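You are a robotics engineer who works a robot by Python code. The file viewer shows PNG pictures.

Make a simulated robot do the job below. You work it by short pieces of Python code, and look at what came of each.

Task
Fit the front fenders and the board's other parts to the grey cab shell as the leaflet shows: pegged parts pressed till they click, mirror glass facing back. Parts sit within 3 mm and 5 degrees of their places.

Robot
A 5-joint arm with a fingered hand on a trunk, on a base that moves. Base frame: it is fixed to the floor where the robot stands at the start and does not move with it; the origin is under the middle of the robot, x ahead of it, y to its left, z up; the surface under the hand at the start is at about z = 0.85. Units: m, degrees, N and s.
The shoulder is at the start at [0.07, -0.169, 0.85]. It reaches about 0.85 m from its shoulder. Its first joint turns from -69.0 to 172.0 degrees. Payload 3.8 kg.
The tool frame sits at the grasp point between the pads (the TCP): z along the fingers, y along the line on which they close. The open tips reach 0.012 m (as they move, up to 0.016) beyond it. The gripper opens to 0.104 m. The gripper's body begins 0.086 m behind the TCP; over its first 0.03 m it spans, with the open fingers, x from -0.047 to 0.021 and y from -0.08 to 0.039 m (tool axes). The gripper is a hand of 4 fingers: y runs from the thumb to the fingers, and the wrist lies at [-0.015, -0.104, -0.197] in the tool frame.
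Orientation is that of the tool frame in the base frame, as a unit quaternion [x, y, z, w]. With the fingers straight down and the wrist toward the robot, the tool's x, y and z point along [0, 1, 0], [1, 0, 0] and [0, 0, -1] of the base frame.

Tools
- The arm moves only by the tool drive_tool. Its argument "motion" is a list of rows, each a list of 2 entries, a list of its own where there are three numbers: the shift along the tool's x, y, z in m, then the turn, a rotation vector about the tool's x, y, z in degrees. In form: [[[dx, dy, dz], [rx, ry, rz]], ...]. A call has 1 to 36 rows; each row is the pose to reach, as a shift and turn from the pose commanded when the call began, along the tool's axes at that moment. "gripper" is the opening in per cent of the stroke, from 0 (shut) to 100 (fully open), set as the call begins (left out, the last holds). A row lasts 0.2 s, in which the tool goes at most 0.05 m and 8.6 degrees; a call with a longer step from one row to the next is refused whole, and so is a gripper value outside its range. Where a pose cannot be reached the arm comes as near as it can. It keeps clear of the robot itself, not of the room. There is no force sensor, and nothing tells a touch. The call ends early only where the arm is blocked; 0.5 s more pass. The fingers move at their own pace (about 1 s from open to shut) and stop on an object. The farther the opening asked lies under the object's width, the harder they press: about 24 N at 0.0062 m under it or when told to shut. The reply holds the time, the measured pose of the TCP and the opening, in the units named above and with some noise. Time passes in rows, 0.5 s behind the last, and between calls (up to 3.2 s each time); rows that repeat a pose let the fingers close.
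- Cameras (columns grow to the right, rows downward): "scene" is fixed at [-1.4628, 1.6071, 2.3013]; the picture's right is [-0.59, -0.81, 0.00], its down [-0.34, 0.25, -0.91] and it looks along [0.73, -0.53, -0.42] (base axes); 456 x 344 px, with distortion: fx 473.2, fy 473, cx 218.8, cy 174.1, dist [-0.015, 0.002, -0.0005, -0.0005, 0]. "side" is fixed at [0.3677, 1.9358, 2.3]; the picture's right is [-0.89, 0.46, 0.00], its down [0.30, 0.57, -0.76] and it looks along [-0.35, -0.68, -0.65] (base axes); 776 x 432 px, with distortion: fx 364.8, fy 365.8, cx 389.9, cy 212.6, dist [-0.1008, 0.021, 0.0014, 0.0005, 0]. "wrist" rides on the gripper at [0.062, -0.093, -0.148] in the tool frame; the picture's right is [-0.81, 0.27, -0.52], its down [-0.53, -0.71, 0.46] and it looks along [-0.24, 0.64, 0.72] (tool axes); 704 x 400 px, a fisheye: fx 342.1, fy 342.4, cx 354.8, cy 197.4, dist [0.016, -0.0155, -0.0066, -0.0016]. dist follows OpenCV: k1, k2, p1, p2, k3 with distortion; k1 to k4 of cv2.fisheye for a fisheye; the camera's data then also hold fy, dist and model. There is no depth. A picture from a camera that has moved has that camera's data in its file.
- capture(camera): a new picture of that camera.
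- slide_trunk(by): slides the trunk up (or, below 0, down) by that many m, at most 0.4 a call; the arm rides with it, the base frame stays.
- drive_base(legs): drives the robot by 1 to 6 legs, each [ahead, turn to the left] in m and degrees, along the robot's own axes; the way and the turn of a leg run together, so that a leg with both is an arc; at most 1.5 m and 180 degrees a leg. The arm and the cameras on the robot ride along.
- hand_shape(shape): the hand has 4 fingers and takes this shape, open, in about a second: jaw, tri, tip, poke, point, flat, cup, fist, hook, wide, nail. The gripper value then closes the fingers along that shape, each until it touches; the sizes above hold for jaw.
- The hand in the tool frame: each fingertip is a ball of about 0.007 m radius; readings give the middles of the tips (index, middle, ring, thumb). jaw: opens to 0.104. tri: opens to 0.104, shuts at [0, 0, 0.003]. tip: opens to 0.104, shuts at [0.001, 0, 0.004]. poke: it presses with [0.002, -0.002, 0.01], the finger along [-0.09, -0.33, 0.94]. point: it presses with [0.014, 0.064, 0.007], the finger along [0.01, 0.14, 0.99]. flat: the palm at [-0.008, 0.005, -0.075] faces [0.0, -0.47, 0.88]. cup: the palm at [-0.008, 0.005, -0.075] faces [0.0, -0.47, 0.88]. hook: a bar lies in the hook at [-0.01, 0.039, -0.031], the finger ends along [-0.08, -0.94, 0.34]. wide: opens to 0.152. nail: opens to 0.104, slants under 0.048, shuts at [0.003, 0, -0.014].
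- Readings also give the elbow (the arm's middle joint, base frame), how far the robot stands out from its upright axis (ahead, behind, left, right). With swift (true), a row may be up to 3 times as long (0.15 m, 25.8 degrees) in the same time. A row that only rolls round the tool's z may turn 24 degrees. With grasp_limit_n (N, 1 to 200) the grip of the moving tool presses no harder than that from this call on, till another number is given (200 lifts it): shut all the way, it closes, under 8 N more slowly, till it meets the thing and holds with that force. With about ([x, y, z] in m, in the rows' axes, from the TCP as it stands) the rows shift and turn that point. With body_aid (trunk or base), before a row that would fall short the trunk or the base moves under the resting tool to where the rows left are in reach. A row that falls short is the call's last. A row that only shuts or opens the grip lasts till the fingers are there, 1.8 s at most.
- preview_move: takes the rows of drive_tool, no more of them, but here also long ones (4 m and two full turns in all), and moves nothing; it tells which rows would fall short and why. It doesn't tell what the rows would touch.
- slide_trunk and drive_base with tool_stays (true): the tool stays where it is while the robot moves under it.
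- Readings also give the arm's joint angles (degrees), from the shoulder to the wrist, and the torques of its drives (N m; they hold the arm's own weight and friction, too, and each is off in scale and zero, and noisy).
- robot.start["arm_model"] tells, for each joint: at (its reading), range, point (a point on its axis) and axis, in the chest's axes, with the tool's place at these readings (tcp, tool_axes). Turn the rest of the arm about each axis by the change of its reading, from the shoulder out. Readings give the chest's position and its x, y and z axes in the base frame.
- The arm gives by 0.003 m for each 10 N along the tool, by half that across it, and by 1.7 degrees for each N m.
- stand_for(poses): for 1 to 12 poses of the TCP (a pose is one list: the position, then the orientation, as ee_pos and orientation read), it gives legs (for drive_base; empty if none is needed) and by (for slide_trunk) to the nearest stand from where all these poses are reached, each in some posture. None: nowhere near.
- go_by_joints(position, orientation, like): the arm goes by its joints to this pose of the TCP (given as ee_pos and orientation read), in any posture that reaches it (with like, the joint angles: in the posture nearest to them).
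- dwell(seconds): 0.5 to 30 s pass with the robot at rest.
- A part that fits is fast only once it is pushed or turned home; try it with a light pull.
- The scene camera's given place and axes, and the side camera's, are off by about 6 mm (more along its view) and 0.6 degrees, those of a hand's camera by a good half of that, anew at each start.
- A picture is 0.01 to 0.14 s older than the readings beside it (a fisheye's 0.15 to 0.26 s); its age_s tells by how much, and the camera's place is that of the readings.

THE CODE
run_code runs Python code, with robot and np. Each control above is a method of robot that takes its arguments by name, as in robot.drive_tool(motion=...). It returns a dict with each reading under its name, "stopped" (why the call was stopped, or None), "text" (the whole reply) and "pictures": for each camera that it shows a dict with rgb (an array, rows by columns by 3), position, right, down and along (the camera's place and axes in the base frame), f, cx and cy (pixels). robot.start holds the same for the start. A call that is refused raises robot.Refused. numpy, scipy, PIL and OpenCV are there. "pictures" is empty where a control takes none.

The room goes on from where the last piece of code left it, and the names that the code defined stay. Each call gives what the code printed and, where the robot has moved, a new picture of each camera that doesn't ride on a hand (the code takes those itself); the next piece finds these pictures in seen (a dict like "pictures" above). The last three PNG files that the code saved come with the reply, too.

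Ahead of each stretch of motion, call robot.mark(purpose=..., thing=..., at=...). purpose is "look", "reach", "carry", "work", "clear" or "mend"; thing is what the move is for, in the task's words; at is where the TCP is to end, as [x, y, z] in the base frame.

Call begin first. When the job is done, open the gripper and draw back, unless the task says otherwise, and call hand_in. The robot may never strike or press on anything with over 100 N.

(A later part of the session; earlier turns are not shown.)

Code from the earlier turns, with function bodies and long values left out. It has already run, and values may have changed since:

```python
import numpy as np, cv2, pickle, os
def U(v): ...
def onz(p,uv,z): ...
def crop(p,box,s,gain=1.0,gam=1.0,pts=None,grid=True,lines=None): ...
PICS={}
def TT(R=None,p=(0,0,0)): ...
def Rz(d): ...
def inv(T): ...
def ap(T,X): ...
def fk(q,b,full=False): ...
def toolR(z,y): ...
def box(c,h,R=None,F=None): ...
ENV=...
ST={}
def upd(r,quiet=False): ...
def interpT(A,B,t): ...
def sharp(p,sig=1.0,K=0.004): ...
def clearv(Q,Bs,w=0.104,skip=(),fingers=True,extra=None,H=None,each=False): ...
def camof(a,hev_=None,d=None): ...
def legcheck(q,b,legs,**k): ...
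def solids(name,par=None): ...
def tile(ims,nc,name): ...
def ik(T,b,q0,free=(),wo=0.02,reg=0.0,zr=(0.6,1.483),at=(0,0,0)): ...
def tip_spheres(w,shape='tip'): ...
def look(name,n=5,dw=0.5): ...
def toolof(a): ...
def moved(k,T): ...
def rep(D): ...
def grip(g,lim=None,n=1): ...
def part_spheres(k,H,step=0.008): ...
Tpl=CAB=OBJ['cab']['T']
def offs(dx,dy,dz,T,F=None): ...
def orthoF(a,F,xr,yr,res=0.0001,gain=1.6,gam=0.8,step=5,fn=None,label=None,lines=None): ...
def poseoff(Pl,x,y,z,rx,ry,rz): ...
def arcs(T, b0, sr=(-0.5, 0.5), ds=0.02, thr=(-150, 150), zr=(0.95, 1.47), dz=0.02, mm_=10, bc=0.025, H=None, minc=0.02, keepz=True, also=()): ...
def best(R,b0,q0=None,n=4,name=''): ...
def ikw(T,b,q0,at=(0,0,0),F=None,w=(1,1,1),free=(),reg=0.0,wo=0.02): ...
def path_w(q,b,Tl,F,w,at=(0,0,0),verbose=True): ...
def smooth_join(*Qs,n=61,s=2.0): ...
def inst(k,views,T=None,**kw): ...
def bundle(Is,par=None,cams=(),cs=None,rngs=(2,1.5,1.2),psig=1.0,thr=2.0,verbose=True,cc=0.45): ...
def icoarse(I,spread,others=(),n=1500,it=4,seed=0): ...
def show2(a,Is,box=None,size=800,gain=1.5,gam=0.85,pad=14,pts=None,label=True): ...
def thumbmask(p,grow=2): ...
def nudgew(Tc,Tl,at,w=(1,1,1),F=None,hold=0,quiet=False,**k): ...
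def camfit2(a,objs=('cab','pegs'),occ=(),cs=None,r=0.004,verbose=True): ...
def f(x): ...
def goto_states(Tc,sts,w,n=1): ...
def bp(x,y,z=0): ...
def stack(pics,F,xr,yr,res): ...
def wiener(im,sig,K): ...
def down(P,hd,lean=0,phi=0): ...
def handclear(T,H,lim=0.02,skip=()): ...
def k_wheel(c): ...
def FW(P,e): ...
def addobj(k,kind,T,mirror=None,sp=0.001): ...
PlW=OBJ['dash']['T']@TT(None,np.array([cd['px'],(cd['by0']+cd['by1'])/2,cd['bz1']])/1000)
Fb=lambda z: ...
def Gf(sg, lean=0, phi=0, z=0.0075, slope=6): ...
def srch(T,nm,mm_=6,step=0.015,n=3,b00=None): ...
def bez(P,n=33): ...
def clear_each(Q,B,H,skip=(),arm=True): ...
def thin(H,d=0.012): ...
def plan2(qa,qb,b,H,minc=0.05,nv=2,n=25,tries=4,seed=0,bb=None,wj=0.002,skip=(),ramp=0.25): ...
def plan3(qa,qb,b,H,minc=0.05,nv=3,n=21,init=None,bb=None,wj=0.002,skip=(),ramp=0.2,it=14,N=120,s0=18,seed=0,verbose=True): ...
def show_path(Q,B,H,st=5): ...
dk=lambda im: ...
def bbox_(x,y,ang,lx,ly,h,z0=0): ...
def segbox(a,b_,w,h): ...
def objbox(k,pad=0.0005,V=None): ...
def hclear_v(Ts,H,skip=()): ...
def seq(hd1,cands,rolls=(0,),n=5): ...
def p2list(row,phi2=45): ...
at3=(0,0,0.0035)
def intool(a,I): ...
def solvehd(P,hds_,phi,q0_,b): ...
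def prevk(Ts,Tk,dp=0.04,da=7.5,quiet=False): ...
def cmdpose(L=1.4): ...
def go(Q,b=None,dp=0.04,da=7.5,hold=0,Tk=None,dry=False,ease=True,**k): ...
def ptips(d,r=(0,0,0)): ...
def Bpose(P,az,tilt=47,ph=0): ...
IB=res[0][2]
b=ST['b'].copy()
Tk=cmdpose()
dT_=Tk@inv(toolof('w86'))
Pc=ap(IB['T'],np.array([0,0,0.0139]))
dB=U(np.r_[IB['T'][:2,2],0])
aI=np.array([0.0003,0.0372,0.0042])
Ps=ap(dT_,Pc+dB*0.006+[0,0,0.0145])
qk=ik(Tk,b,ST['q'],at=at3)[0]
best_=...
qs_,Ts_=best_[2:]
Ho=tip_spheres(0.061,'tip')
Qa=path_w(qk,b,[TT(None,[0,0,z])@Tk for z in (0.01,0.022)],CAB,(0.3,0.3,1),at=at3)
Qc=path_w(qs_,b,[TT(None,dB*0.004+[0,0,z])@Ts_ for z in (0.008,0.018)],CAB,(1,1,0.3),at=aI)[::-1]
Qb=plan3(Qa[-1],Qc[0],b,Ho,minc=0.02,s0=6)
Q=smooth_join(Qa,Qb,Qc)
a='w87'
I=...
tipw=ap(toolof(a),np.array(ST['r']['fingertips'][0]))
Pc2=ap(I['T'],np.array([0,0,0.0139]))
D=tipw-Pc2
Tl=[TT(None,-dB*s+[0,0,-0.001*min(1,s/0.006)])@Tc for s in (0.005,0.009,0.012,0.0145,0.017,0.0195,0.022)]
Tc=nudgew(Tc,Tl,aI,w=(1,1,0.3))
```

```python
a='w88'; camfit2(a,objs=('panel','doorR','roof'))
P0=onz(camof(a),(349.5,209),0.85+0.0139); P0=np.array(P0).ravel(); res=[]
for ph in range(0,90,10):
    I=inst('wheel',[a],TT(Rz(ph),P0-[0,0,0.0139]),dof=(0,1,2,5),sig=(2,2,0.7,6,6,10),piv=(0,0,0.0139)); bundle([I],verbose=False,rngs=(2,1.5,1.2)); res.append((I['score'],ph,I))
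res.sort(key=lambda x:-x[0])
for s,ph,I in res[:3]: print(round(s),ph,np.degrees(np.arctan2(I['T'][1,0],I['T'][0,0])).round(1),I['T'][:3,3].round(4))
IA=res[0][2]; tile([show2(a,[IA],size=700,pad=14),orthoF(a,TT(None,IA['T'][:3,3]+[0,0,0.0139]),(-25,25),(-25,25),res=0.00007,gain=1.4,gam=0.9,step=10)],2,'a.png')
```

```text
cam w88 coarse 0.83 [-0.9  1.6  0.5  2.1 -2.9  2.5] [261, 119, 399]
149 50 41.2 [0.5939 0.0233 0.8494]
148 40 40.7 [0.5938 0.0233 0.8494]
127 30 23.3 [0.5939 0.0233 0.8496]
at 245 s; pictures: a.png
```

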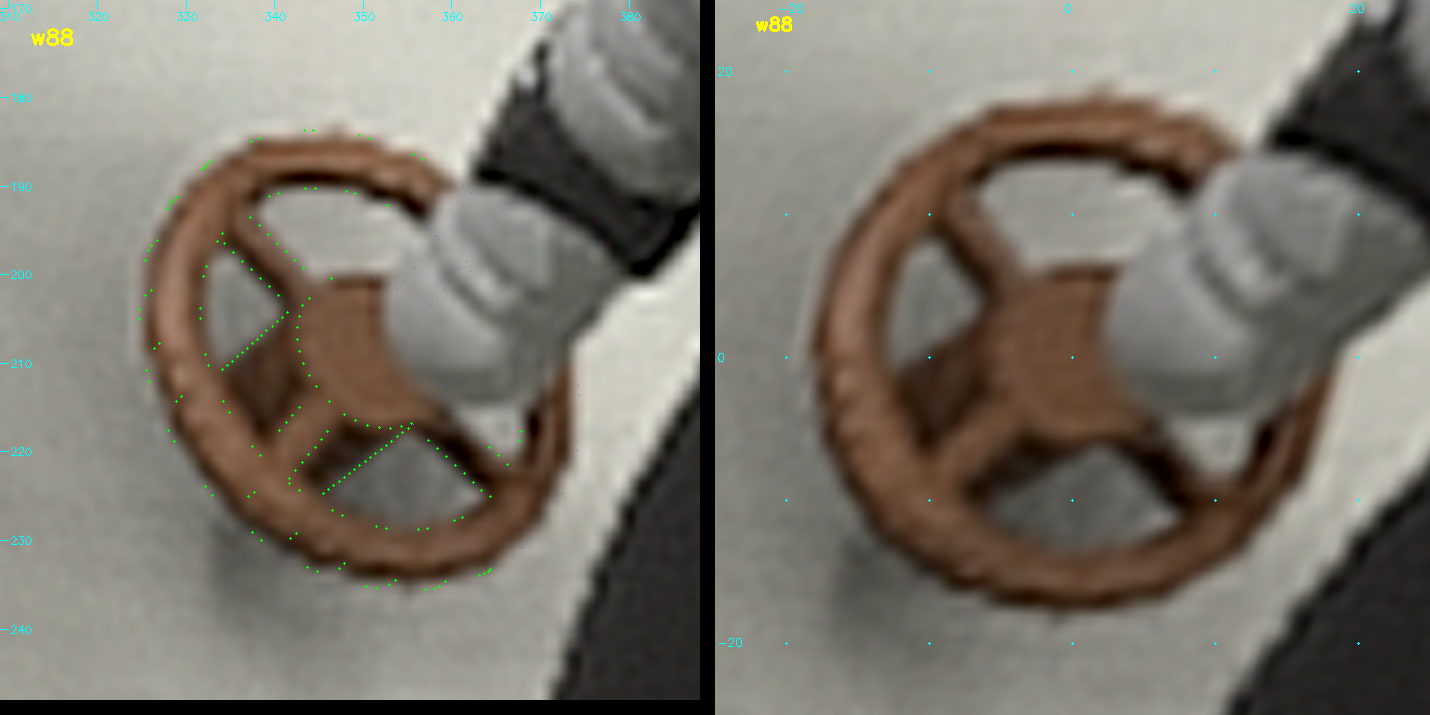

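```python
moved('wheel',IA['T']); ENV['wheel']=box([0,0,0.008],[0.018,0.018,0.009],F=IA['T']); b=ST['b'].copy(); qn=ST['q'].copy()
H3=tip_spheres(0.033,'tri')
def Gw(dl,dep=0.0032): return TT(Rz(dl)@toolR([0,0,-1],[1,0,0]),[0,0,0.0139-dep])@TT(None,[0.0003,-0.0007,-0.0036])
for dl in (80,-100):
    T=PlW@Gw(dl); print(dl,T[:3,1].round(2),handclear(T,H3,0.012),handclear(T,tip_spheres(0.041,'tri'),0.006))
    R=arcs(T,b,sr=(-0.3,0.1),dz=0.02,thr=(-70,30),mm_=9); best(R,b,qn,n=4,name='place')
for dl in (-10,80):
    T=IA['T']@Gw(dl); R=arcs(T,b,sr=(0,0),dz=0.01,thr=(-60,30),mm_=8); print(dl,np.degrees(np.arctan2(T[1,1],T[0,1])).round(1),len(R)); print(R[::2,[0,1,2,3,4,7,8]].round(2))
```

```text
80 [0.04 1.   0.  ] {'c_sideL': 5.9, 'dash': 2.1, 'dashk': 9.0} {'c_sideL': 2.0, 'dash': 1.5}
place c2.43 q [-53. 122.  92.  41.  59.] b [ 0.217  0.012 12.706  1.37 ] leg [  0.    -37.727] m 13
place c2.43 q [-53. 122.  92.  41.  59.] b [ 0.217  0.012 12.706  1.37 ] leg [  0.    -37.727] m 13
place c2.93 q [-49. 127.  94.  43.  62.] b [0.217 0.012 9.541 1.33 ] leg [  0.    -40.892] m 17
place c2.93 q [-51. 124.  93.  42.  60.] b [ 0.217  0.012 10.998  1.35 ] leg [  0.    -39.435] m 15
-100 [-0.04 -1.    0.  ] {'c_sideL': 5.8, 'c_fpL': 4.8, 'dash': -4.6, 'dashk': 7.7} {'c_sideL': 1.9, 'c_fpL': 4.8, 'dash': -4.8}
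place none
-10 31.2 16
[[-29.79  11.3  104.19 -38.05  16.41  38.76   1.47]
 [-31.24  12.55 108.99 -41.5   17.98  39.15   1.45]
 [-32.59  14.04 113.62 -44.9   19.85  39.62   1.43]
 [-33.89  15.82 118.1  -48.26  22.09  40.18   1.41]
 [-35.15  17.96 122.45 -51.56  24.77  40.86   1.39]
 [-36.42  20.56 126.7  -54.82  28.    41.65   1.37]
 [-37.75  23.7  130.84 -58.    31.89  42.58   1.35]
 [-39.17  27.52 134.88 -61.11  36.54  43.61   1.33]]
80 121.2 16
[[-57.76 120.86 126.88   7.11  49.53  39.07   1.24]
 [-54.66 124.64 128.36   8.36  52.25  36.82   1.22]
 [-51.42 127.89 129.65   9.9   54.85  34.92   1.2 ]
 [-48.06 130.69 130.76  11.71  57.36  33.34   1.18]
 [-44.59 133.07 131.69  13.77  59.81  32.03   1.16]
 [-41.04 135.11 132.44  16.06  62.2   30.95   1.14]
 [-37.43 136.82 132.99  18.56  64.55  30.09   1.12]
 [-33.77 138.26 133.36  21.26  66.87  29.43   1.1 ]]
at 245 s; pictures: none, as the robot has not moved
```

```python
TA=IA['T']@Gw(-10); R=arcs(TA,b,sr=(0,0),dz=0.01,zr=(1.36,1.375),thr=(-60,30),mm_=8); row=R[np.argmin(np.abs(R[:,8]-b[3]))]; print(row.round(3)); bA=row[5:9].copy(); bA[3]=b[3]
qA=ikw(TA,bA,row[:5],at=at3)[0]; qH,_,d,e=ikw(TT(None,[0,0,0.022])@TA,bA,qA,at=at3); print(qH.round(1),e)
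qk=ik(Tc,b,ST['q'],at=at3)[0]; Qa=path_w(qk,b,[TT(None,[0,0,0.008])@Tc],CAB,(1,1,0.3),at=at3); Q=smooth_join(Qa,np.linspace(Qa[-1],qH,12)); show_path(Q,b,tip_spheres(0.061,'tip'),st=36)
print(legcheck(qH,b,[[0,bA[2]-b[2]]],H=tip_spheres(0.104,'tri')))
if go(Q,b,dry=True):
    robot.mark(purpose='mend',thing='steering wheel',at=[float(x) for x in TA[:3,3].round(3)])
    Tc=go(Q,b); upd(robot.hand_shape(shape='tri'),True); upd(robot.drive_base(legs=[[0,float(bA[2]-b[2])]]))
    look('w89',n=8,dw=0.5); tile([crop(sharp(PICS['w89']),(0,0,704,400),2,1.3,0.9,grid=False)],1,'a.png')
```

```text
[-36.423  20.559 126.695 -54.817  28.      0.217   0.012  41.651   1.37    0.     -8.782]
[-36.9  22.4 131.1 -58.7  29.8] [-0.1469 -0.3057 -0.184 ]
end q [-59.3  55.7 130.9 -36.2  50.5] mm 0.00 deg [-0.54  0.53  1.27]
[[-58.     52.    129.    -35.     48.      0.572  -0.01    0.882   0.004]
 [-57.     52.    131.    -39.     48.      0.578  -0.004   0.889   0.011]
 [-52.     45.    131.    -44.     44.      0.587   0.011   0.887   0.011]
 [-47.     37.    131.    -49.     39.      0.592   0.03    0.885   0.016]
 [-42.     30.    131.    -54.     35.      0.591   0.052   0.884   0.008]
 [-37.     23.    131.    -58.     30.      0.587   0.079   0.886   0.025]]
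len 0.10 {'bench': 0.0205, 'board': 0.0274, 'p_panel': 0.0513, 'wheel': 0.0042} self 0.070 margin 7
({'bench': 0.0252, 'board': 0.0193, 'p_panel': 0.0298, 'p_grille': 0.0361, 'p_bc1': 0.0457, 'wheel': 0.0231}, 0.035, array([ 0.2166,  0.012 , 41.6508,  1.37  ]))
5 every row is in reach
rows 5 t 246.1 None q [-36.5  22.1 131.2 -59.1  29.2] w 0.0612 tq [-1.83  4.22  8.16  0.91  0.15] err [ 2.22  0.6  -0.54] []
t 248.6 stop None tcp [0.5936, 0.0222, 0.8862] q [-36.7  22.3 131.1 -58.9  29.4] b [ 0.2157  0.0112 41.5136  1.3703] w 0.0974 tq [-1.18  3.64  7.84  0.71 -0.02]
at 254 s; pictures: scene, side, a.png
```

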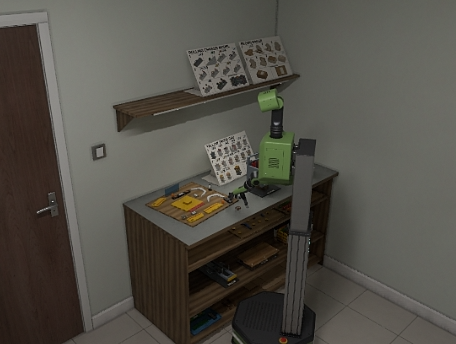

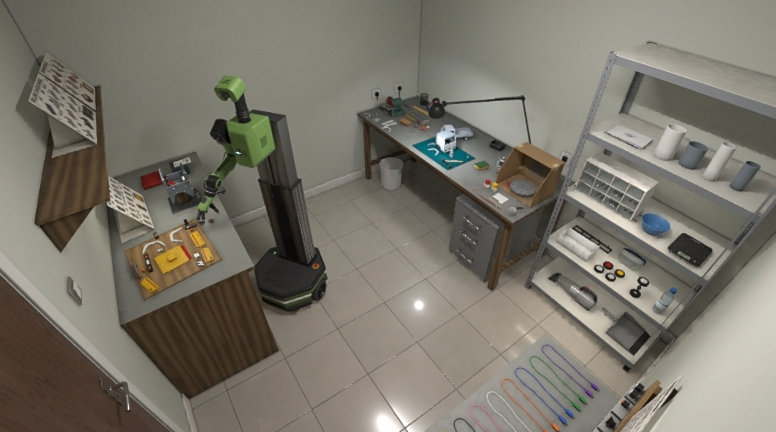

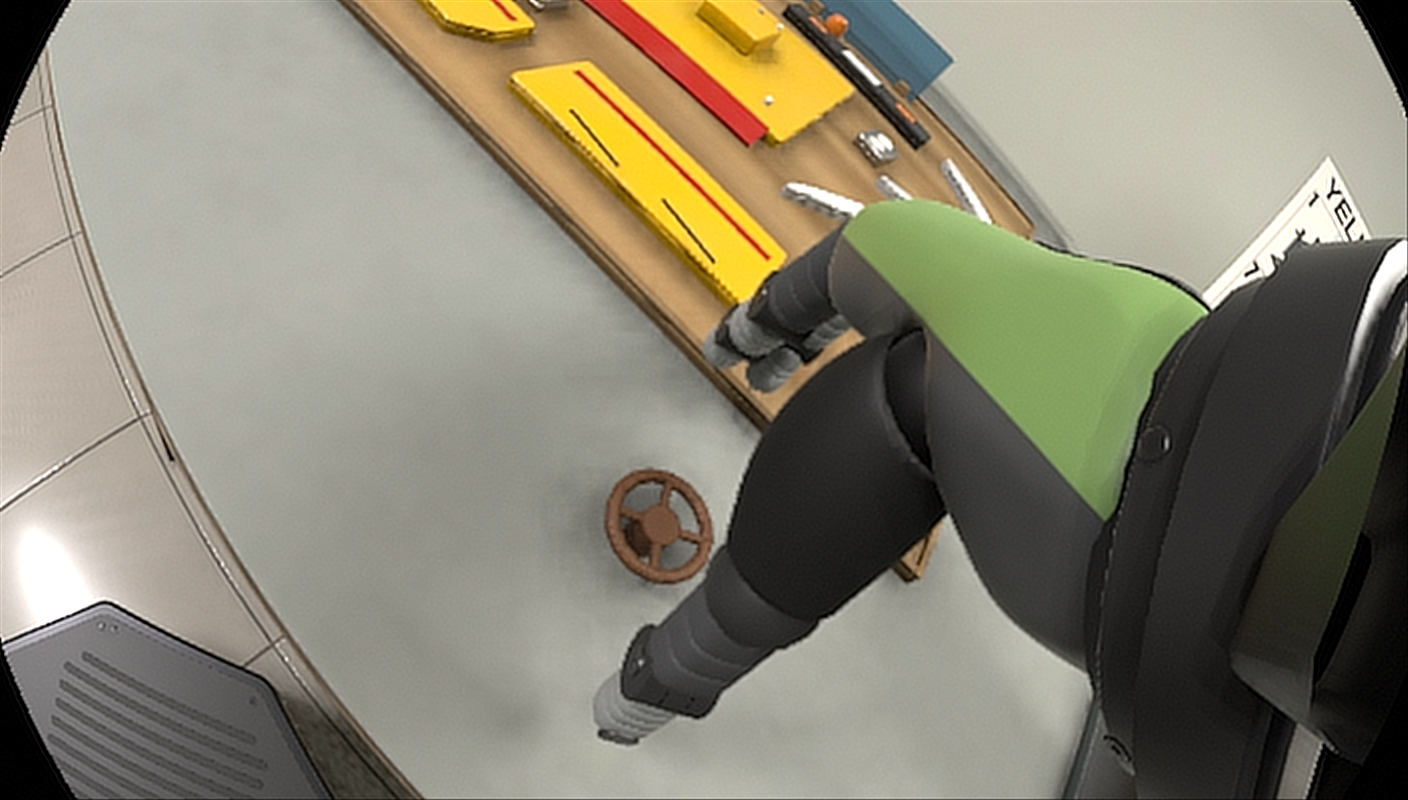

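```python
a='w89'; camfit2(a,objs=('panel','doorR','roof'))
I=inst('wheel',['w88',a],IA['T'],dof=(0,1,2,5),sig=(2,2,0.7,6,6,10),piv=(0,0,0.0139)); bundle([I],par={'wheel':['R','rt','rh','rs']},rngs=(2.5,1.5,1.2))
I2=dict(I,views=[a],dof=(0,1,5)); bundle([I2]); TW=I2['T']; print(TW[:3,3].round(4),np.degrees(np.arctan2(TW[1,0],TW[0,0])))
b=ST['b'].copy(); Tk=cmdpose(); dT_=Tk@inv(toolof(a)); print(rep(inv(Tk)@dT_@Tk))
TA=dT_@TW@Gw(-10); qk=ik(Tk,b,ST['q'],at=at3)[0]; Q=path_w(qk,b,[interpT(Tk,TA,t) for t in np.linspace(0.2,1,5)],CAB,(1,1,0.5),at=at3); qA=Q[-1]
Tc=go(Q,b,Tk=Tk,dp=0.006,gripper=41,hold=1)
look('w90',n=8,dw=0.5); a='w90'; camfit2(a,objs=('panel','doorR','roof'))
I3=inst('wheel',[a],TW,dof=(0,1,2,5),sig=(2,2,0.5,6,6,10),piv=(0,0,0.0139)); icoarse(I3,(1.5,1.5,0.1,0,0,1)); bundle([I3]); print('rim centre in tool',(ap(inv(toolof(a))@I3['T'],np.array([0,0,0.0139]))*1000).round(1),ST['r']['fingertips'])
tile([show2(a,[I3],size=800,pad=25)],1,'a.png')
```

```text
cam w89 coarse 0.86 [-1.2 -1.6 -1.1 -4.7 -2.7  0.6] [355, 73, 300]
  wheel  w88:201/0.28 w89:260/0.35 moved [-0.32  0.13  0.24] [0.   0.   0.02] sd [0.15 0.08 0.22 7.44]
wheel {'R': 15.87, 'rt': 2.27, 'rh': 6.29, 'rs': 1.48}
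  wheel  w89:262/0.31 moved [-0.11  0.09  0.  ] [ 0.    0.   -0.32] sd [0.07 0.07 9.96]
[0.5934 0.0231 0.8496] 40.887008692586555
(array([-0.93, -0.39,  1.03]), array([-0.24, -0.05, -0.05]))
end q [-36.3  20.5 126.4 -54.4  27.9] mm 0.00 deg [0.05 0.09 0.24]
rows 6 t 262.4 None q [-36.1  20.4 126.6 -55.   27.5] w 0.042 tq [-1.73  4.33  7.97  0.76  0.13] err [ 0.56 -0.1   0.08] []
cam w90 coarse 0.85 [-0.7 -1.6 -1.4 -5.6 -3.4 -0.8] [373, 0, 233]
  wheel  w90:177/0.34 moved [ 0.11 -0.21 -0.01] [ 0.    0.   -2.77] sd [ 0.29  0.2   0.45 12.55]
rim centre in tool [-0.5  1.3  0.1] [[0.0073, 0.0281, 0.0043], [-0.0081, 0.0288, 0.0027], [-0.0246, -0.0078, -0.0555], [-0.0006, -0.0288, 0.0034]]
at 263 s; pictures: scene, side, a.png
```

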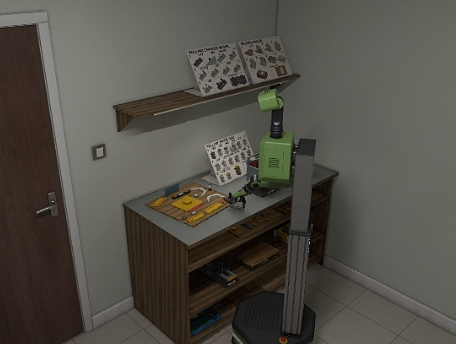

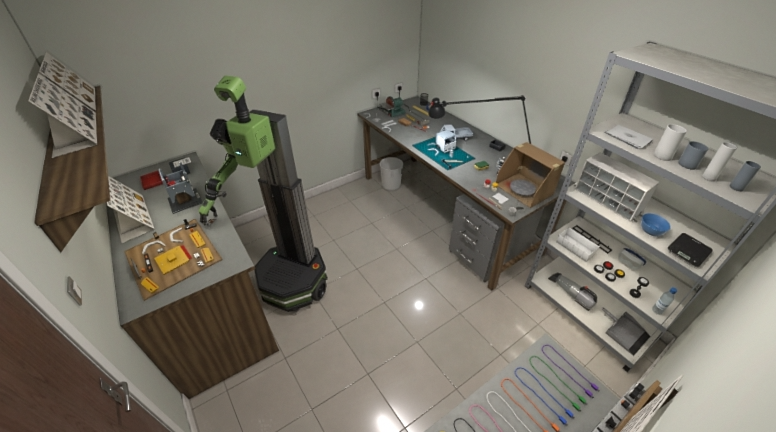

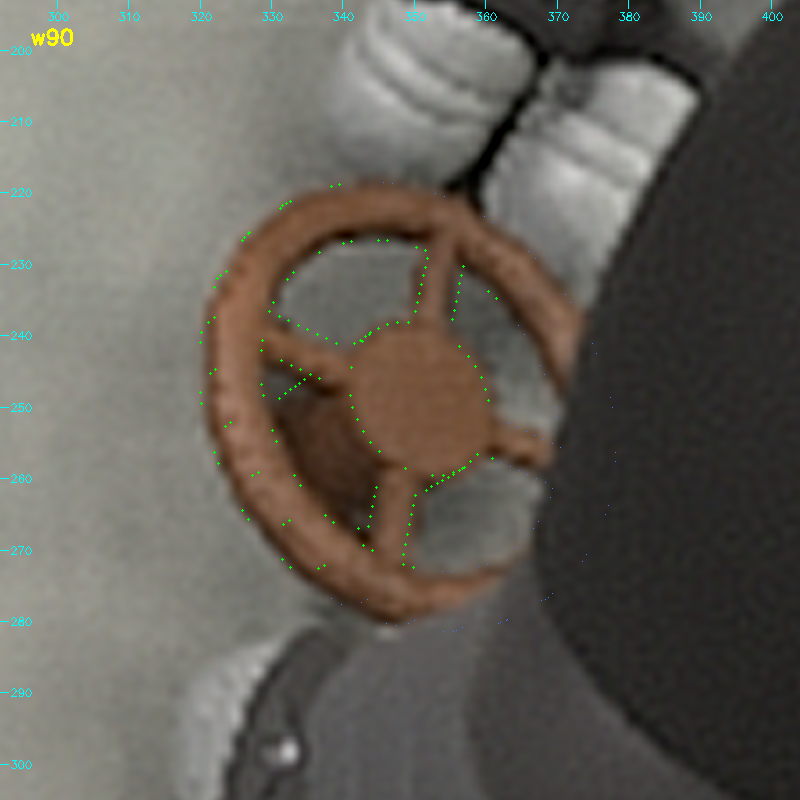

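```python
ENV.pop('wheel'); HW=inv(toolof('w90'))@I3['T']; HSw=np.r_[H3,part_spheres('wheel',HW,0.02)[::12]]
Tg=PlW@Gw(80); R=arcs(Tg,b,sr=(0,0),dz=0.01,zr=(1.36,1.375),thr=(-60,0),mm_=8); row=R[np.argmin(np.abs(R[:,8]-b[3]))]; print(row.round(2)); bW=row[5:9].copy(); bW[3]=b[3]; qW=row[:5]
atW=ap(HW,np.zeros(3)); qh,_,d,e=ikw(offs(0,0,0.078,Tg),bW,qW,at=atW,w=(1,1,0.3)); print(qh.round(1),e,fk(qh,b)[:3,3])
Qa=path_w(qA,b,[TT(None,[0,0,z])@Tc for z in (0.01,0.025)],CAB,(1,1,0.3),at=at3); Qb=plan3(Qa[-1],qh,b,HSw,minc=0.045); QC=smooth_join(Qa,Qb); show_path(QC,b,HSw,st=26); print(legcheck(qh,b,[[0,bW[2]-b[2]]],H=HSw)); go(QC,b,dry=True)
grip(0,5); look('w91',n=8,dw=0.5); print(ST['r']['fingertips'],ST['r']['gripper_width'])
a='w91'; PICS[a]['mask']=thumbmask(PICS[a]); Ih=inst('wheel',[a],HW,hand=True,dof=range(6),sig=(2,2,1,3,3,5),piv=(0,0,0.0139)); icoarse(Ih,(1,1,0.5,1,1,2)); bundle([Ih]); print((ap(Ih['T'],np.array([0,0,0.0139]))*1000).round(1))
tile([show2(a,[Ih],size=800,pad=25)],1,'a.png')
```

```text
[-52.91 121.58  92.38  40.65  58.61   0.22   0.01  12.91   1.37   0.   -28.66]
[-49.5 126.2  82.   67.6  55. ] [ 7.2993  4.1465 14.939 ] [0.778  0.0138 1.1131]
end q [-36.8  22.5 131.4 -59.2  30.4] mm 0.00 deg [-0.05 -0.11 -0.7 ]
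plan cost 0.66 len 0.30 (direct 0.29) minclear 0.024 mid 0.048 margin 12 self 0.071
[[-36.     21.    126.    -54.     28.      0.593   0.022   0.863  -0.001]
 [-41.     33.    132.    -45.     33.      0.612   0.024   0.913   0.049]
 [-45.     51.    129.    -27.     36.      0.641   0.029   0.942   0.072]
 [-46.     70.    123.     -8.     38.      0.668   0.036   0.965   0.051]
 [-46.     87.    115.     11.     43.      0.695   0.039   0.991   0.065]
 [-46.    100.    105.     30.     48.      0.721   0.034   1.023   0.086]
 [-46.    111.     95.     49.     53.      0.747   0.021   1.063   0.107]
 [-50.    126.     82.     68.     55.      0.778   0.014   1.113   0.099]]
len 0.32 {'bench': -0.0012, 'board': 0.0333, 'c_fpL': 0.0447, 'p_grille': 0.0465} self 0.065 margin 12
({'c_rear': 0.0307, 'c_rpL': 0.0225, 'c_fpL': 0.0276, 'seatBb': 0.0532}, 0.03, array([ 0.2155,  0.0109, 12.91  ,  1.3703]))
17 every row is in reach
grip t 264.0 w 0.0203 tips [0.0086, 0.0138, 0.0037] [0.0001, -0.0185, 0.0034] None
[[0.0088, 0.0115, 0.0047], [-0.0077, 0.0148, 0.0039], [-0.0245, -0.0073, -0.0554], [0.0002, -0.0182, 0.0038]] 0.0143
  wheel hand w91:73/0.52 moved [ 0.78 -2.38  0.48] [1.28 1.18 3.79] sd [ 0.64  0.52  0.91 39.76 33.27 29.7 ]
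[-3.   2.6 -0.3]
at 264 s; pictures: scene, side, a.png
```

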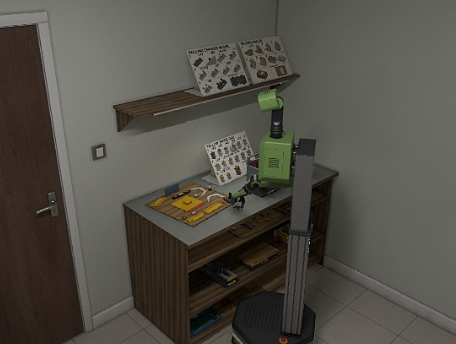

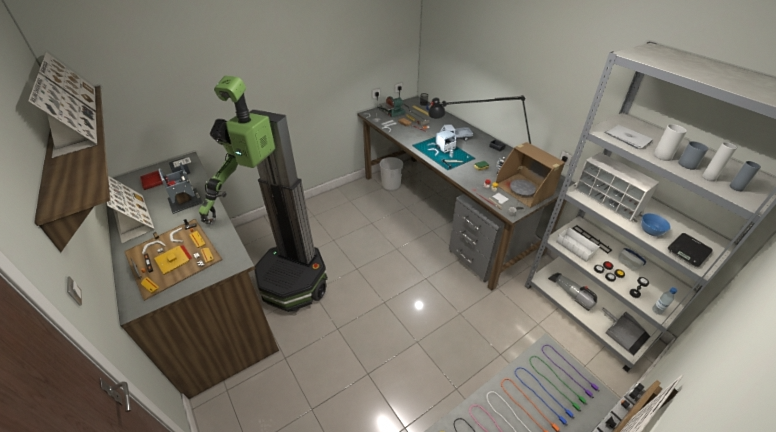

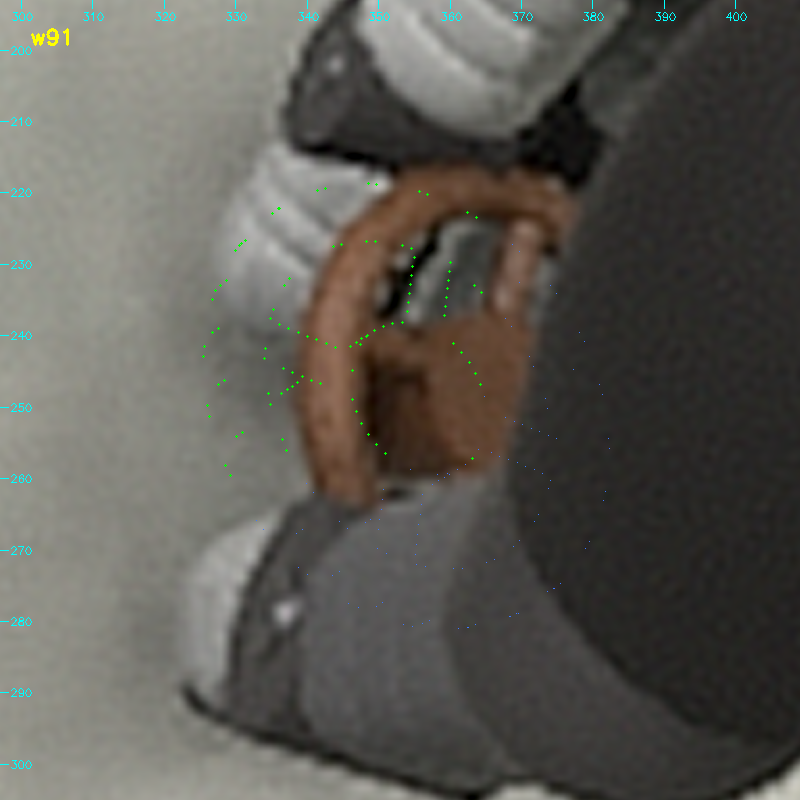

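```python
look('w92',n=8,dw=0.5); print(ST['r']['fingertips'],ST['r']['gripper_width'],ST['r']['t'])
a='w92'; PICS[a]['mask']=thumbmask(PICS[a]); res=[]
for dx,dz,rx,ry in [(dx,dz,rx,ry) for dx in (-6,-3) for dz in (-8,-12) for rx in (-10,0,10) for ry in (-12,0,12)]:
    I=inst('wheel',[a],TT(None,[dx/1000,-0.001,dz/1000])@poseoff(HW@TT(None,[0,0,0.0139]),0,0,0,rx,ry,0)@TT(None,[0,0,-0.0139]),hand=True,dof=range(6),sig=(3,3,3,8,8,8),piv=(0,0,0.0139)); bundle([I],verbose=False,rngs=(4,2.5,1.5)); res.append((I['score'],I))
res.sort(key=lambda x:-x[0])
for s,I in res[:4]: print(round(s),(ap(I['T'],np.array([0,0,0.0139]))*1000).round(1),I['T'][:3,2].round(2))
tile([crop(sharp(PICS[a]),(300,170,420,310),6,1.5,0.85),show2(a,[res[0][1]],box=(300,170,420,310),size=840)],2,'a.png')
```

```text
[[0.0085, 0.0101, 0.0026], [-0.0092, 0.014, 0.0031], [-0.0249, -0.0063, -0.0603], [0.0004, -0.0153, 0.0032]] 0.0144 265.0
42 [-2.3  0.5 -6.1] [-0.3  -0.   -0.95]
39 [ -2.9   0.4 -12.8] [ 0.04 -0.26 -0.96]
38 [-3.9  1.5 -6.8] [ 0.01 -0.32 -0.95]
37 [-2.8  0.6 -7.1] [-0.22 -0.22 -0.95]
at 265 s; pictures: scene, side, a.png
```

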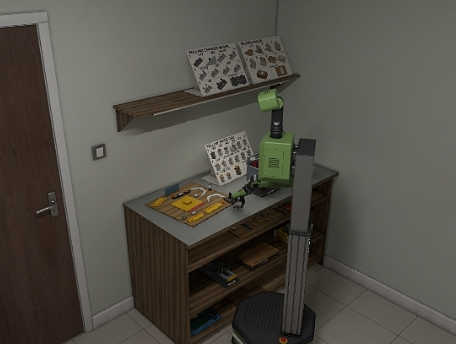

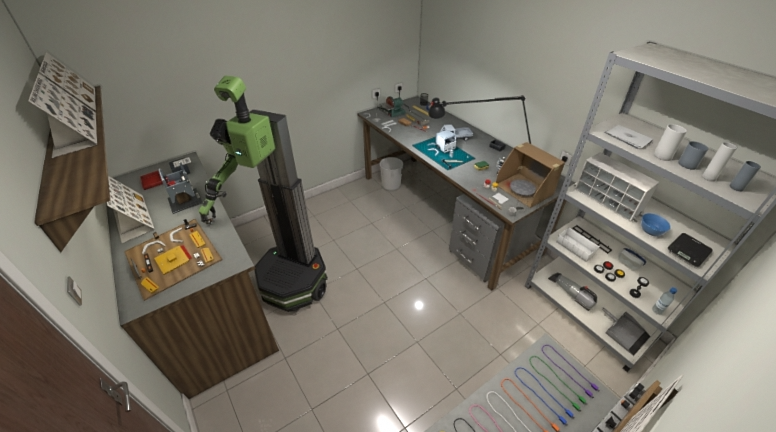

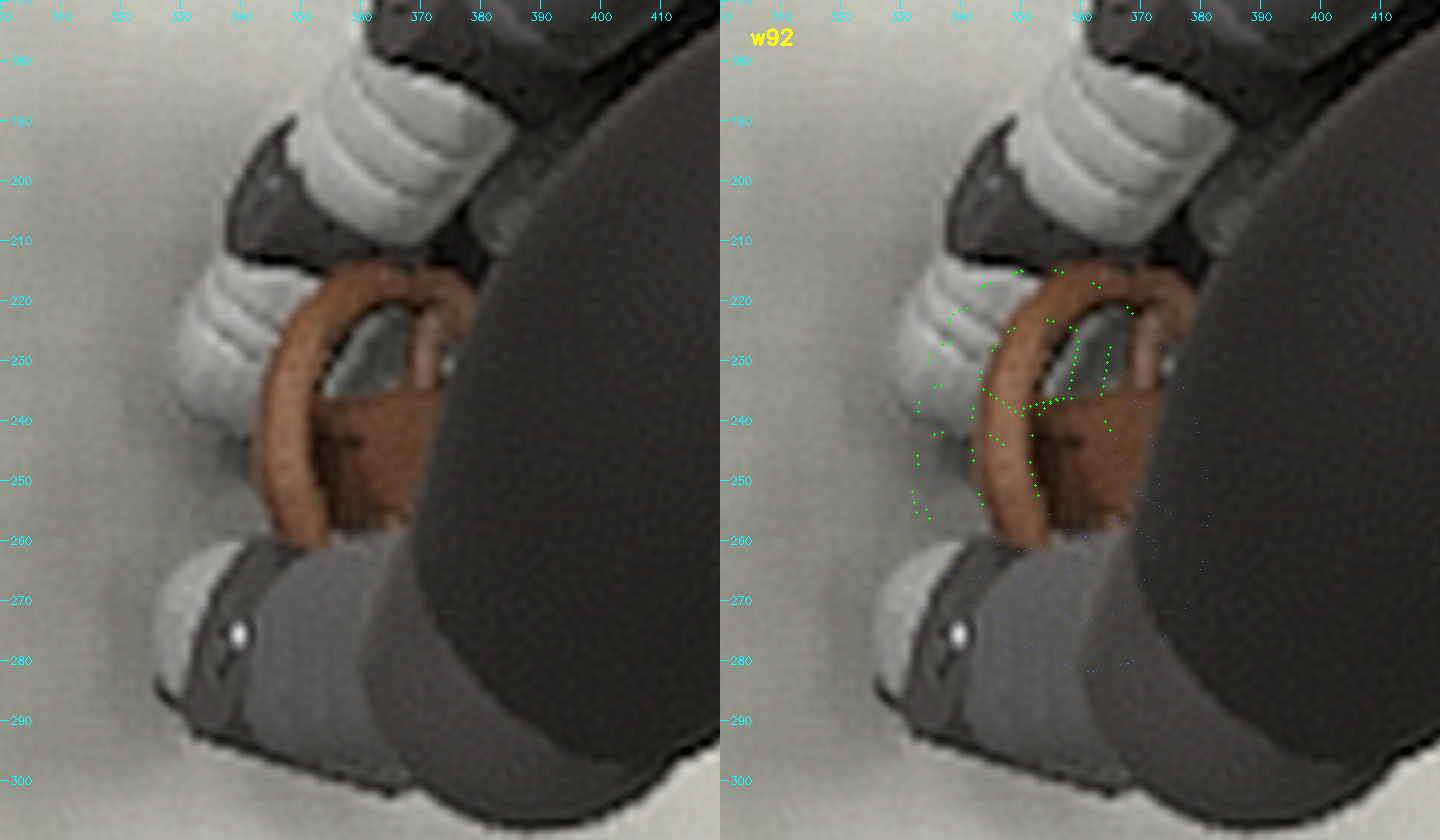

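```python
ims=[]
for g_,n_ in ((22,'w93'),(26,'w94'),(30,'w95')):
    grip(g_,8); look(n_,n=5,dw=0.5); ims.append(crop(sharp(PICS[n_]),(300,180,410,310),5.5,1.5,0.85))
tile(ims,3,'a.png'); print(ST['r']['fingertips'],ST['r']['gripper_width'])
```

```text
grip t 266.0 w 0.0224 tips [0.0082, 0.0178, 0.004] [0.0007, -0.0186, 0.0031] None
grip t 267.1 w 0.0274 tips [0.0086, 0.0207, 0.0039] [0.0004, -0.0208, 0.0034] None
grip t 268.0 w 0.031 tips [0.009, 0.0225, 0.0044] [0.0008, -0.0227, 0.0029] None
[[0.009, 0.0225, 0.0044], [-0.0083, 0.0224, 0.0043], [-0.0258, -0.0067, -0.0561], [0.0008, -0.0227, 0.0029]] 0.0318
at 269 s; pictures: scene, side, a.png
```

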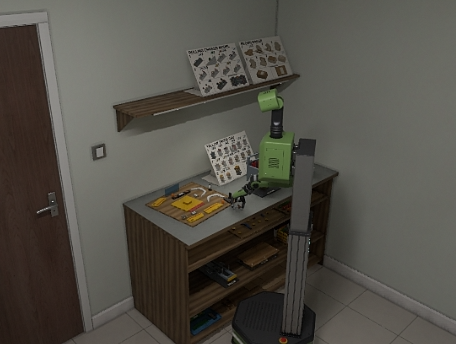

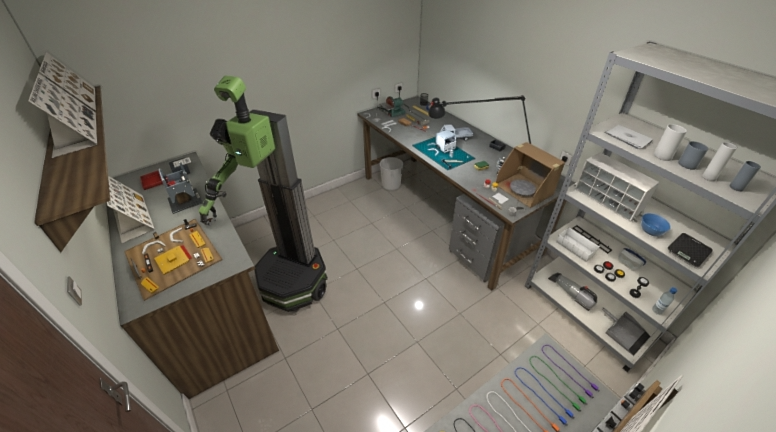

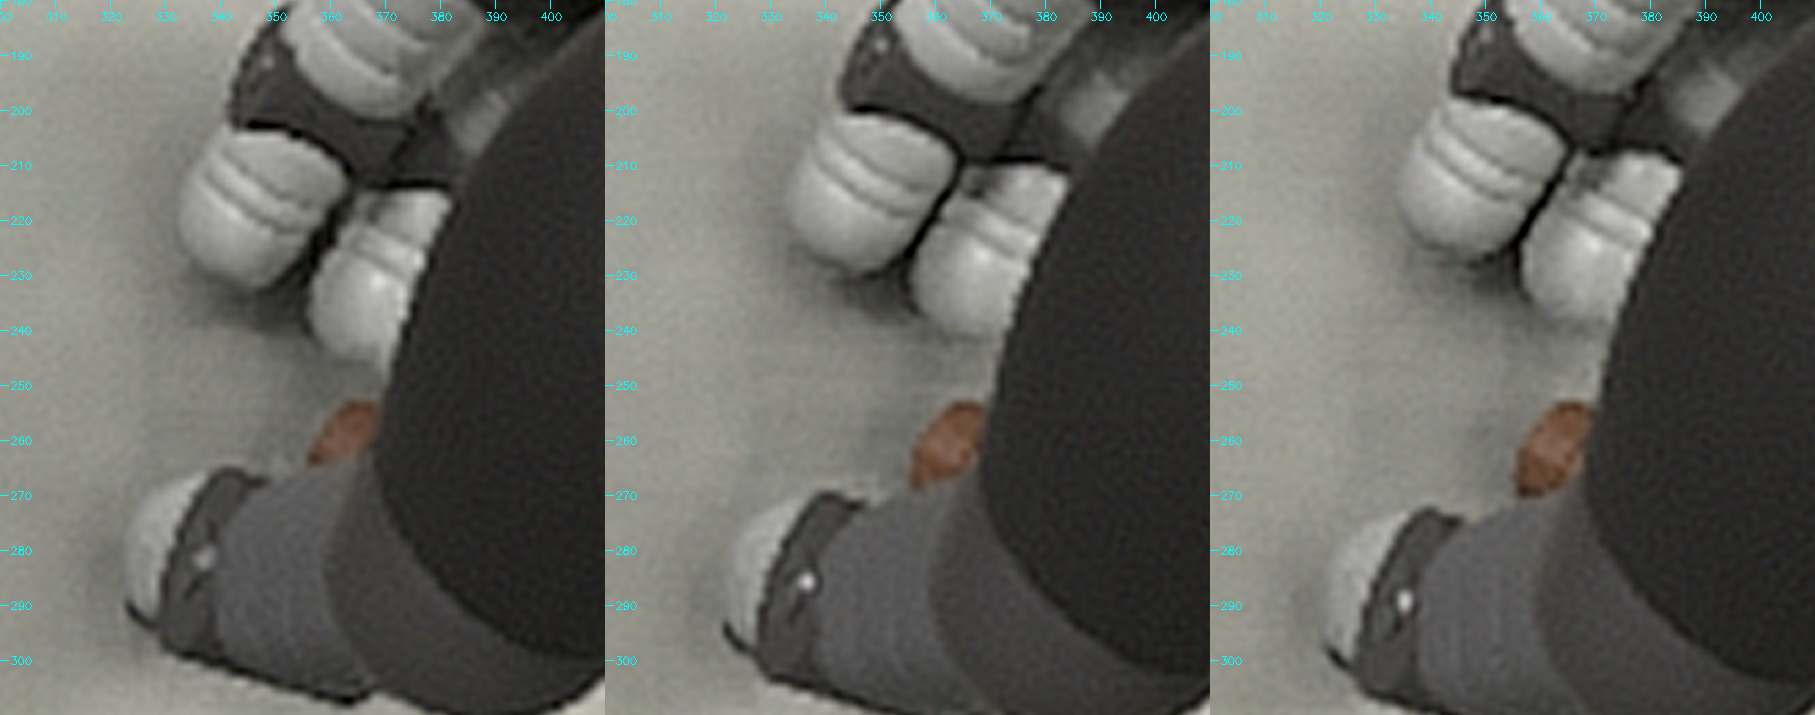

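```python
b=ST['b'].copy(); Tk=cmdpose(); qk=ik(Tk,b,ST['q'],at=at3)[0]
Tl=[Tk@TT(None,d) for d in ([0.002,0,-0.01],[0.002,0,-0.022],[-0.006,0,-0.032],[-0.022,-0.004,-0.036])]
Q=path_w(qk,b,Tl,CAB,(1,1,0.3),at=at3); print(clearv(Q,b,H=tip_spheres(0.06,'tri'),each=True))
robot.mark(purpose='mend',thing='steering wheel',at=[float(x) for x in Tl[-1][:3,3].round(3)])
Tc=go(smooth_join(Q),b,Tk=Tk,dp=0.015)
look('w96',n=8,dw=0.5); tile([crop(sharp(PICS['w96']),(260,170,420,330),5.5,1.4,0.9)],1,'a.png')
```

```text
end q [-39.8  30.3 133.2 -58.6  39.2] mm 0.00 deg [-0.1  -0.41 -2.1 ]
{'bench': 0.0027, 'board': 0.0205, 'p_panel': 0.0555, 'p_grille': 0.0431, 'p_bc1': 0.0599}
rows 5 t 270.0 None q [-39.8  30.5 133.4 -58.9  39.4] w 0.0318 tq [-1.58  4.76  7.92  0.66 -0.02] err [ 1.15  0.53 -0.83] []
at 270 s; pictures: scene, side, a.png
```

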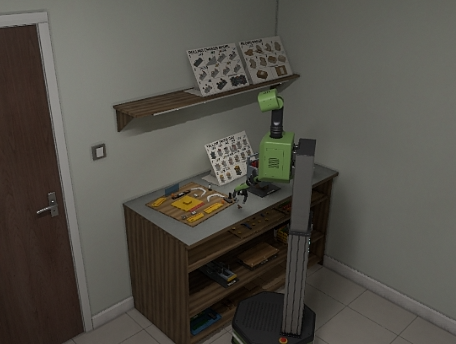

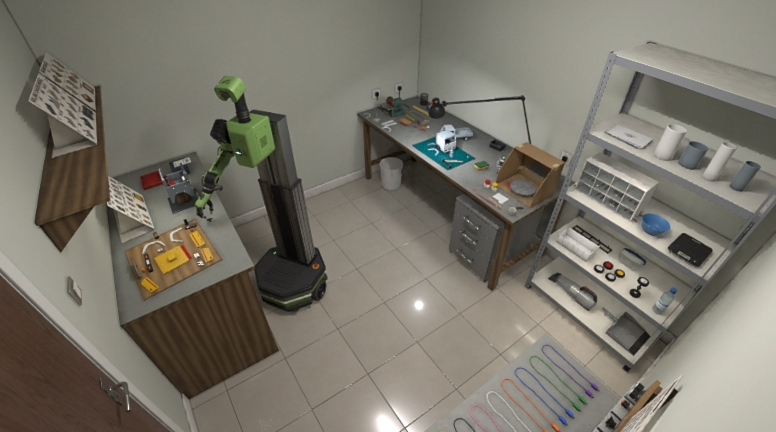

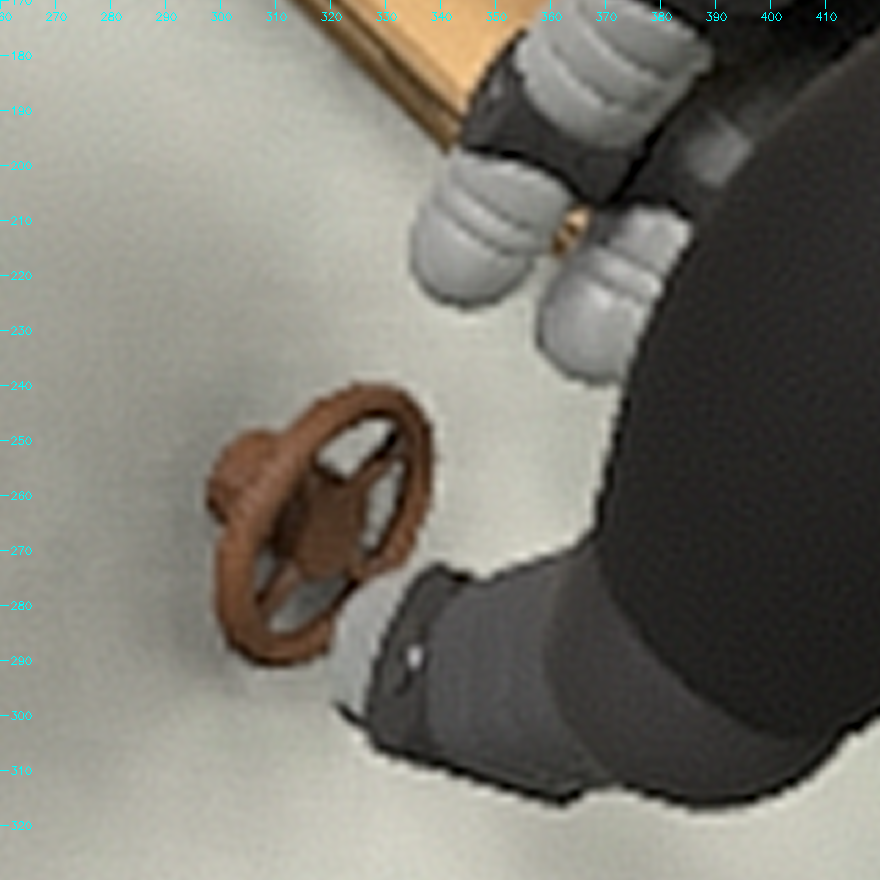

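```python
a='w96'; camfit2(a,objs=('panel','doorR','roof')); FR=lambda P,e:(np.hypot(P[:,0],P[:,1])>13)|(np.hypot(P[:,0],P[:,1])<6.8)
Pc=np.array(onz(camof(a),(319,265.5),0.8637)).ravel(); res=[]
for az in range(-130,-20,8):
    I=inst('wheel',[a],Bpose(Pc,az),dof=(0,1,2,3,4),sig=(1.5,1.5,1.5,4,4,8),piv=(0,0,0.0139),filt=FR); bundle([I],verbose=False,rngs=(3,2,1.5,1.2)); res.append((I['score'],az,I))
res.sort(key=lambda x:-x[0])
for s,az,I in res[:4]: u=I['T'][:3,2]; print(round(s),az,'az %.1f tilt %.1f'%(np.degrees(np.arctan2(u[1],u[0])),np.degrees(np.arccos(u[2]))),ap(I['T'],np.array([0,0,0.0139])).round(4),ap(I['T'],np.concatenate(solids('wheel')))[:,2].min().round(4))
IB=res[0][2]; tile([show2(a,[IB],size=700)],1,'a.png'); print(toolof(a)[:3].round(3))
```

```text
cam w96 coarse 0.87 [-0.3 -1.2 -1.2 -3.5 -3.7 -0.4] [390, 70, 264]
128 -74 az -87.3 tilt 50.6 [0.6024 0.0021 0.8637] 0.8482
123 -82 az -87.3 tilt 50.7 [0.6023 0.0021 0.8637] 0.8482
121 -98 az -87.9 tilt 50.7 [0.6024 0.0021 0.8636] 0.8481
120 -90 az -87.4 tilt 50.8 [0.6023 0.0021 0.8638] 0.8482
[[-0.485  0.874  0.005  0.6  ]
 [ 0.874  0.485 -0.     0.   ]
 [-0.003  0.004 -1.     0.9  ]]
at 270 s; pictures: a.png
```

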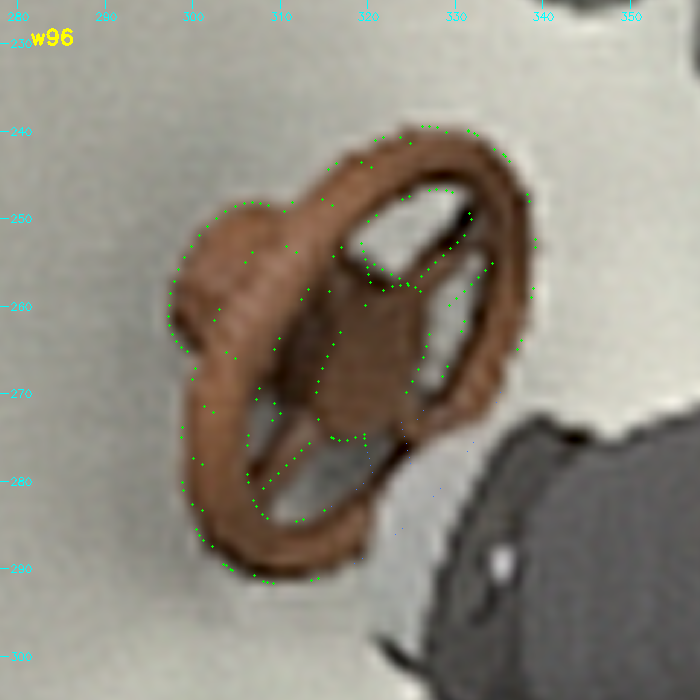

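```python
b=ST['b'].copy(); Tk=cmdpose(); dT_=Tk@inv(toolof('w96')); Pc=ap(IB['T'],np.array([0,0,0.0139])); dB=U(np.r_[IB['T'][:2,2],0]); aT=np.array([0.0004,-0.0227,0.003])
Ps=ap(dT_,Pc+dB*0.007+[0,0,0.0148]); qk=ik(Tk,b,ST['q'],at=at3)[0]; T_=Tk.copy(); T_[:3,3]+=Ps-ap(Tk,aT)
Q=path_w(qk,b,[interpT(Tk,TT(None,dB*0.002+[0,0,0.012])@T_,t) for t in (0.33,0.66,1)]+[T_],CAB,(1,1,0.2),at=aT); ENV['wheel']=box([0,0,0.008],[0.018,0.018,0.009],F=IB['T']); print(clearv(Q,b,H=tip_spheres(0.031,'tri'),each=True))
Tc=go(smooth_join(Q),b,Tk=Tk,dp=0.012)
look('w97',n=8,dw=0.5); a='w97'; camfit2(a,objs=('panel','doorR','roof'))
tipw=ap(toolof(a),np.array(ST['r']['fingertips'][3])); D=tipw-Pc; print('tip rel: along',(D@dB*1000).round(1),'side',(D@np.cross([0,0,1],dB)*1000).round(1),'up',(D[2]*1000).round(1))
tile([show2(a,[dict(IB,views=[a])],size=700,pad=30)],1,'a.png')
```

```text
end q [-35.4  28.4 127.6 -57.8  38.8] mm 0.00 deg [-0.08 -0.22 -2.69]
{'bench': 0.0199, 'board': 0.0192, 'p_panel': 0.0584, 'p_grille': 0.0275, 'p_bc1': 0.0561, 'p_m1': 0.0454, 'wheel': 0.0032}
rows 5 t 271.9 None q [-35.4  28.4 127.7 -58.1  38.9] w 0.0318 tq [-1.26  5.54  8.17  0.73  0.09] err [ 0.38 -1.31 -0.19] []
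cam w97 coarse 0.87 [-0.3 -0.9 -0.8 -2.9 -4.1 -1.3] [377, 20, 180]
tip rel: along 5.5 side -0.6 up 14.8
at 272 s; pictures: scene, side, a.png
```

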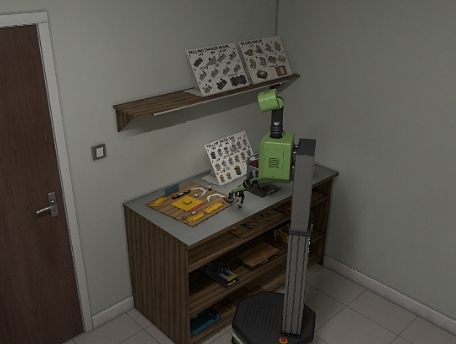

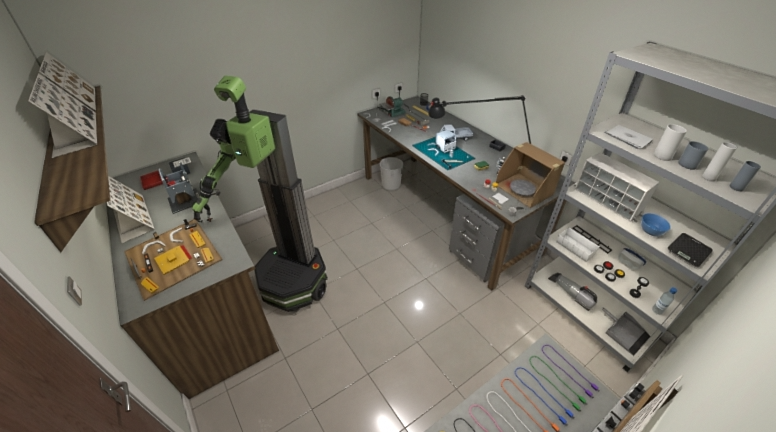

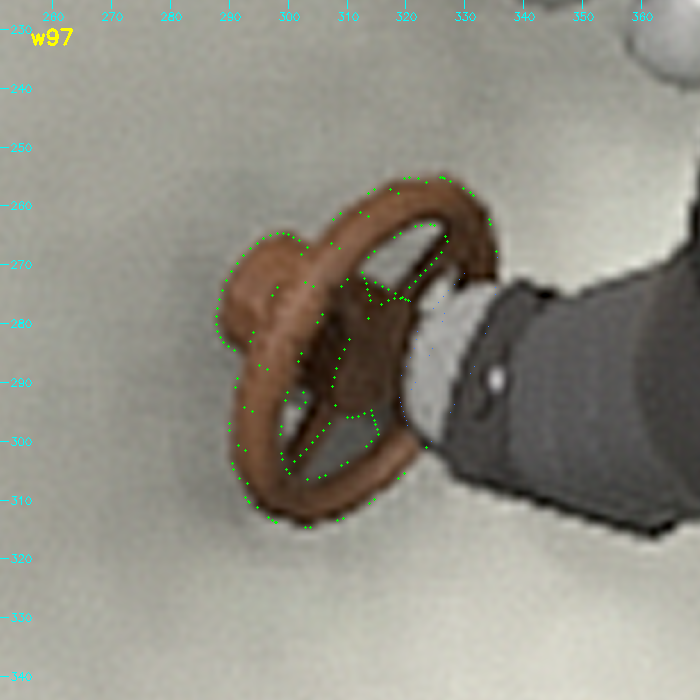

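```python
Tl=[TT(None,-dB*s+[0,0,-0.0008*min(1,s/0.006)])@Tc for s in (0.005,0.009,0.012,0.0145,0.017,0.0195,0.022)]
Th_=Tl[-1].copy(); Th_[:3,3]=ap(dT_,Pc-dB*0.0123)+[0,0,0.024]
Tl+=[TT(None,[0,0,0.008])@Tl[-1],interpT(TT(None,[0,0,0.01])@Tl[-1],Th_,0.5),Th_]
Tc=nudgew(Tc,Tl,aT,w=(1,1,0.2))
look('w98',n=8,dw=0.8); a='w98'; camfit2(a,objs=('panel','doorR','roof'))
P0=Pc-dB*0.0123; P0[2]=0.8496; res=[]
for ph in range(0,90,10):
    I=inst('wheel',[a],TT(Rz(ph),P0),dof=(0,1,5),sig=(3,3,0.7,6,6,10),piv=(0,0,0.0139)); icoarse(I,(2,2,0,0,0,2),n=400); bundle([I],verbose=False,rngs=(2,1.5,1.2)); res.append((I['score'],ph,I))
res.sort(key=lambda x:-x[0])
for s,ph,I in res[:3]: print(round(s),ph,np.degrees(np.arctan2(I['T'][1,0],I['T'][0,0])).round(1),I['T'][:3,3].round(4))
IA=res[0][2]; tile([show2(a,[IA],size=700,pad=20)],1,'a.png')
```

```text
end q [-36.6  24.7 130.4 -58.5  33.1] mm 0.00 deg [0.1  0.22 3.11]
nudge t 275.3 None w 0.0318 tq [-1.47  4.89  7.5   0.81  0.06] []
cam w98 coarse 0.86 [-0.1  0.9 -2.2 -3.8 -3.3 -1.2] [393, 60, 272]
118 20 23.5 [0.602  0.0169 0.8496]
117 30 23.6 [0.602  0.0169 0.8496]
105 0 5.7 [0.602  0.017  0.8496]
at 276 s; pictures: scene, side, a.png
```

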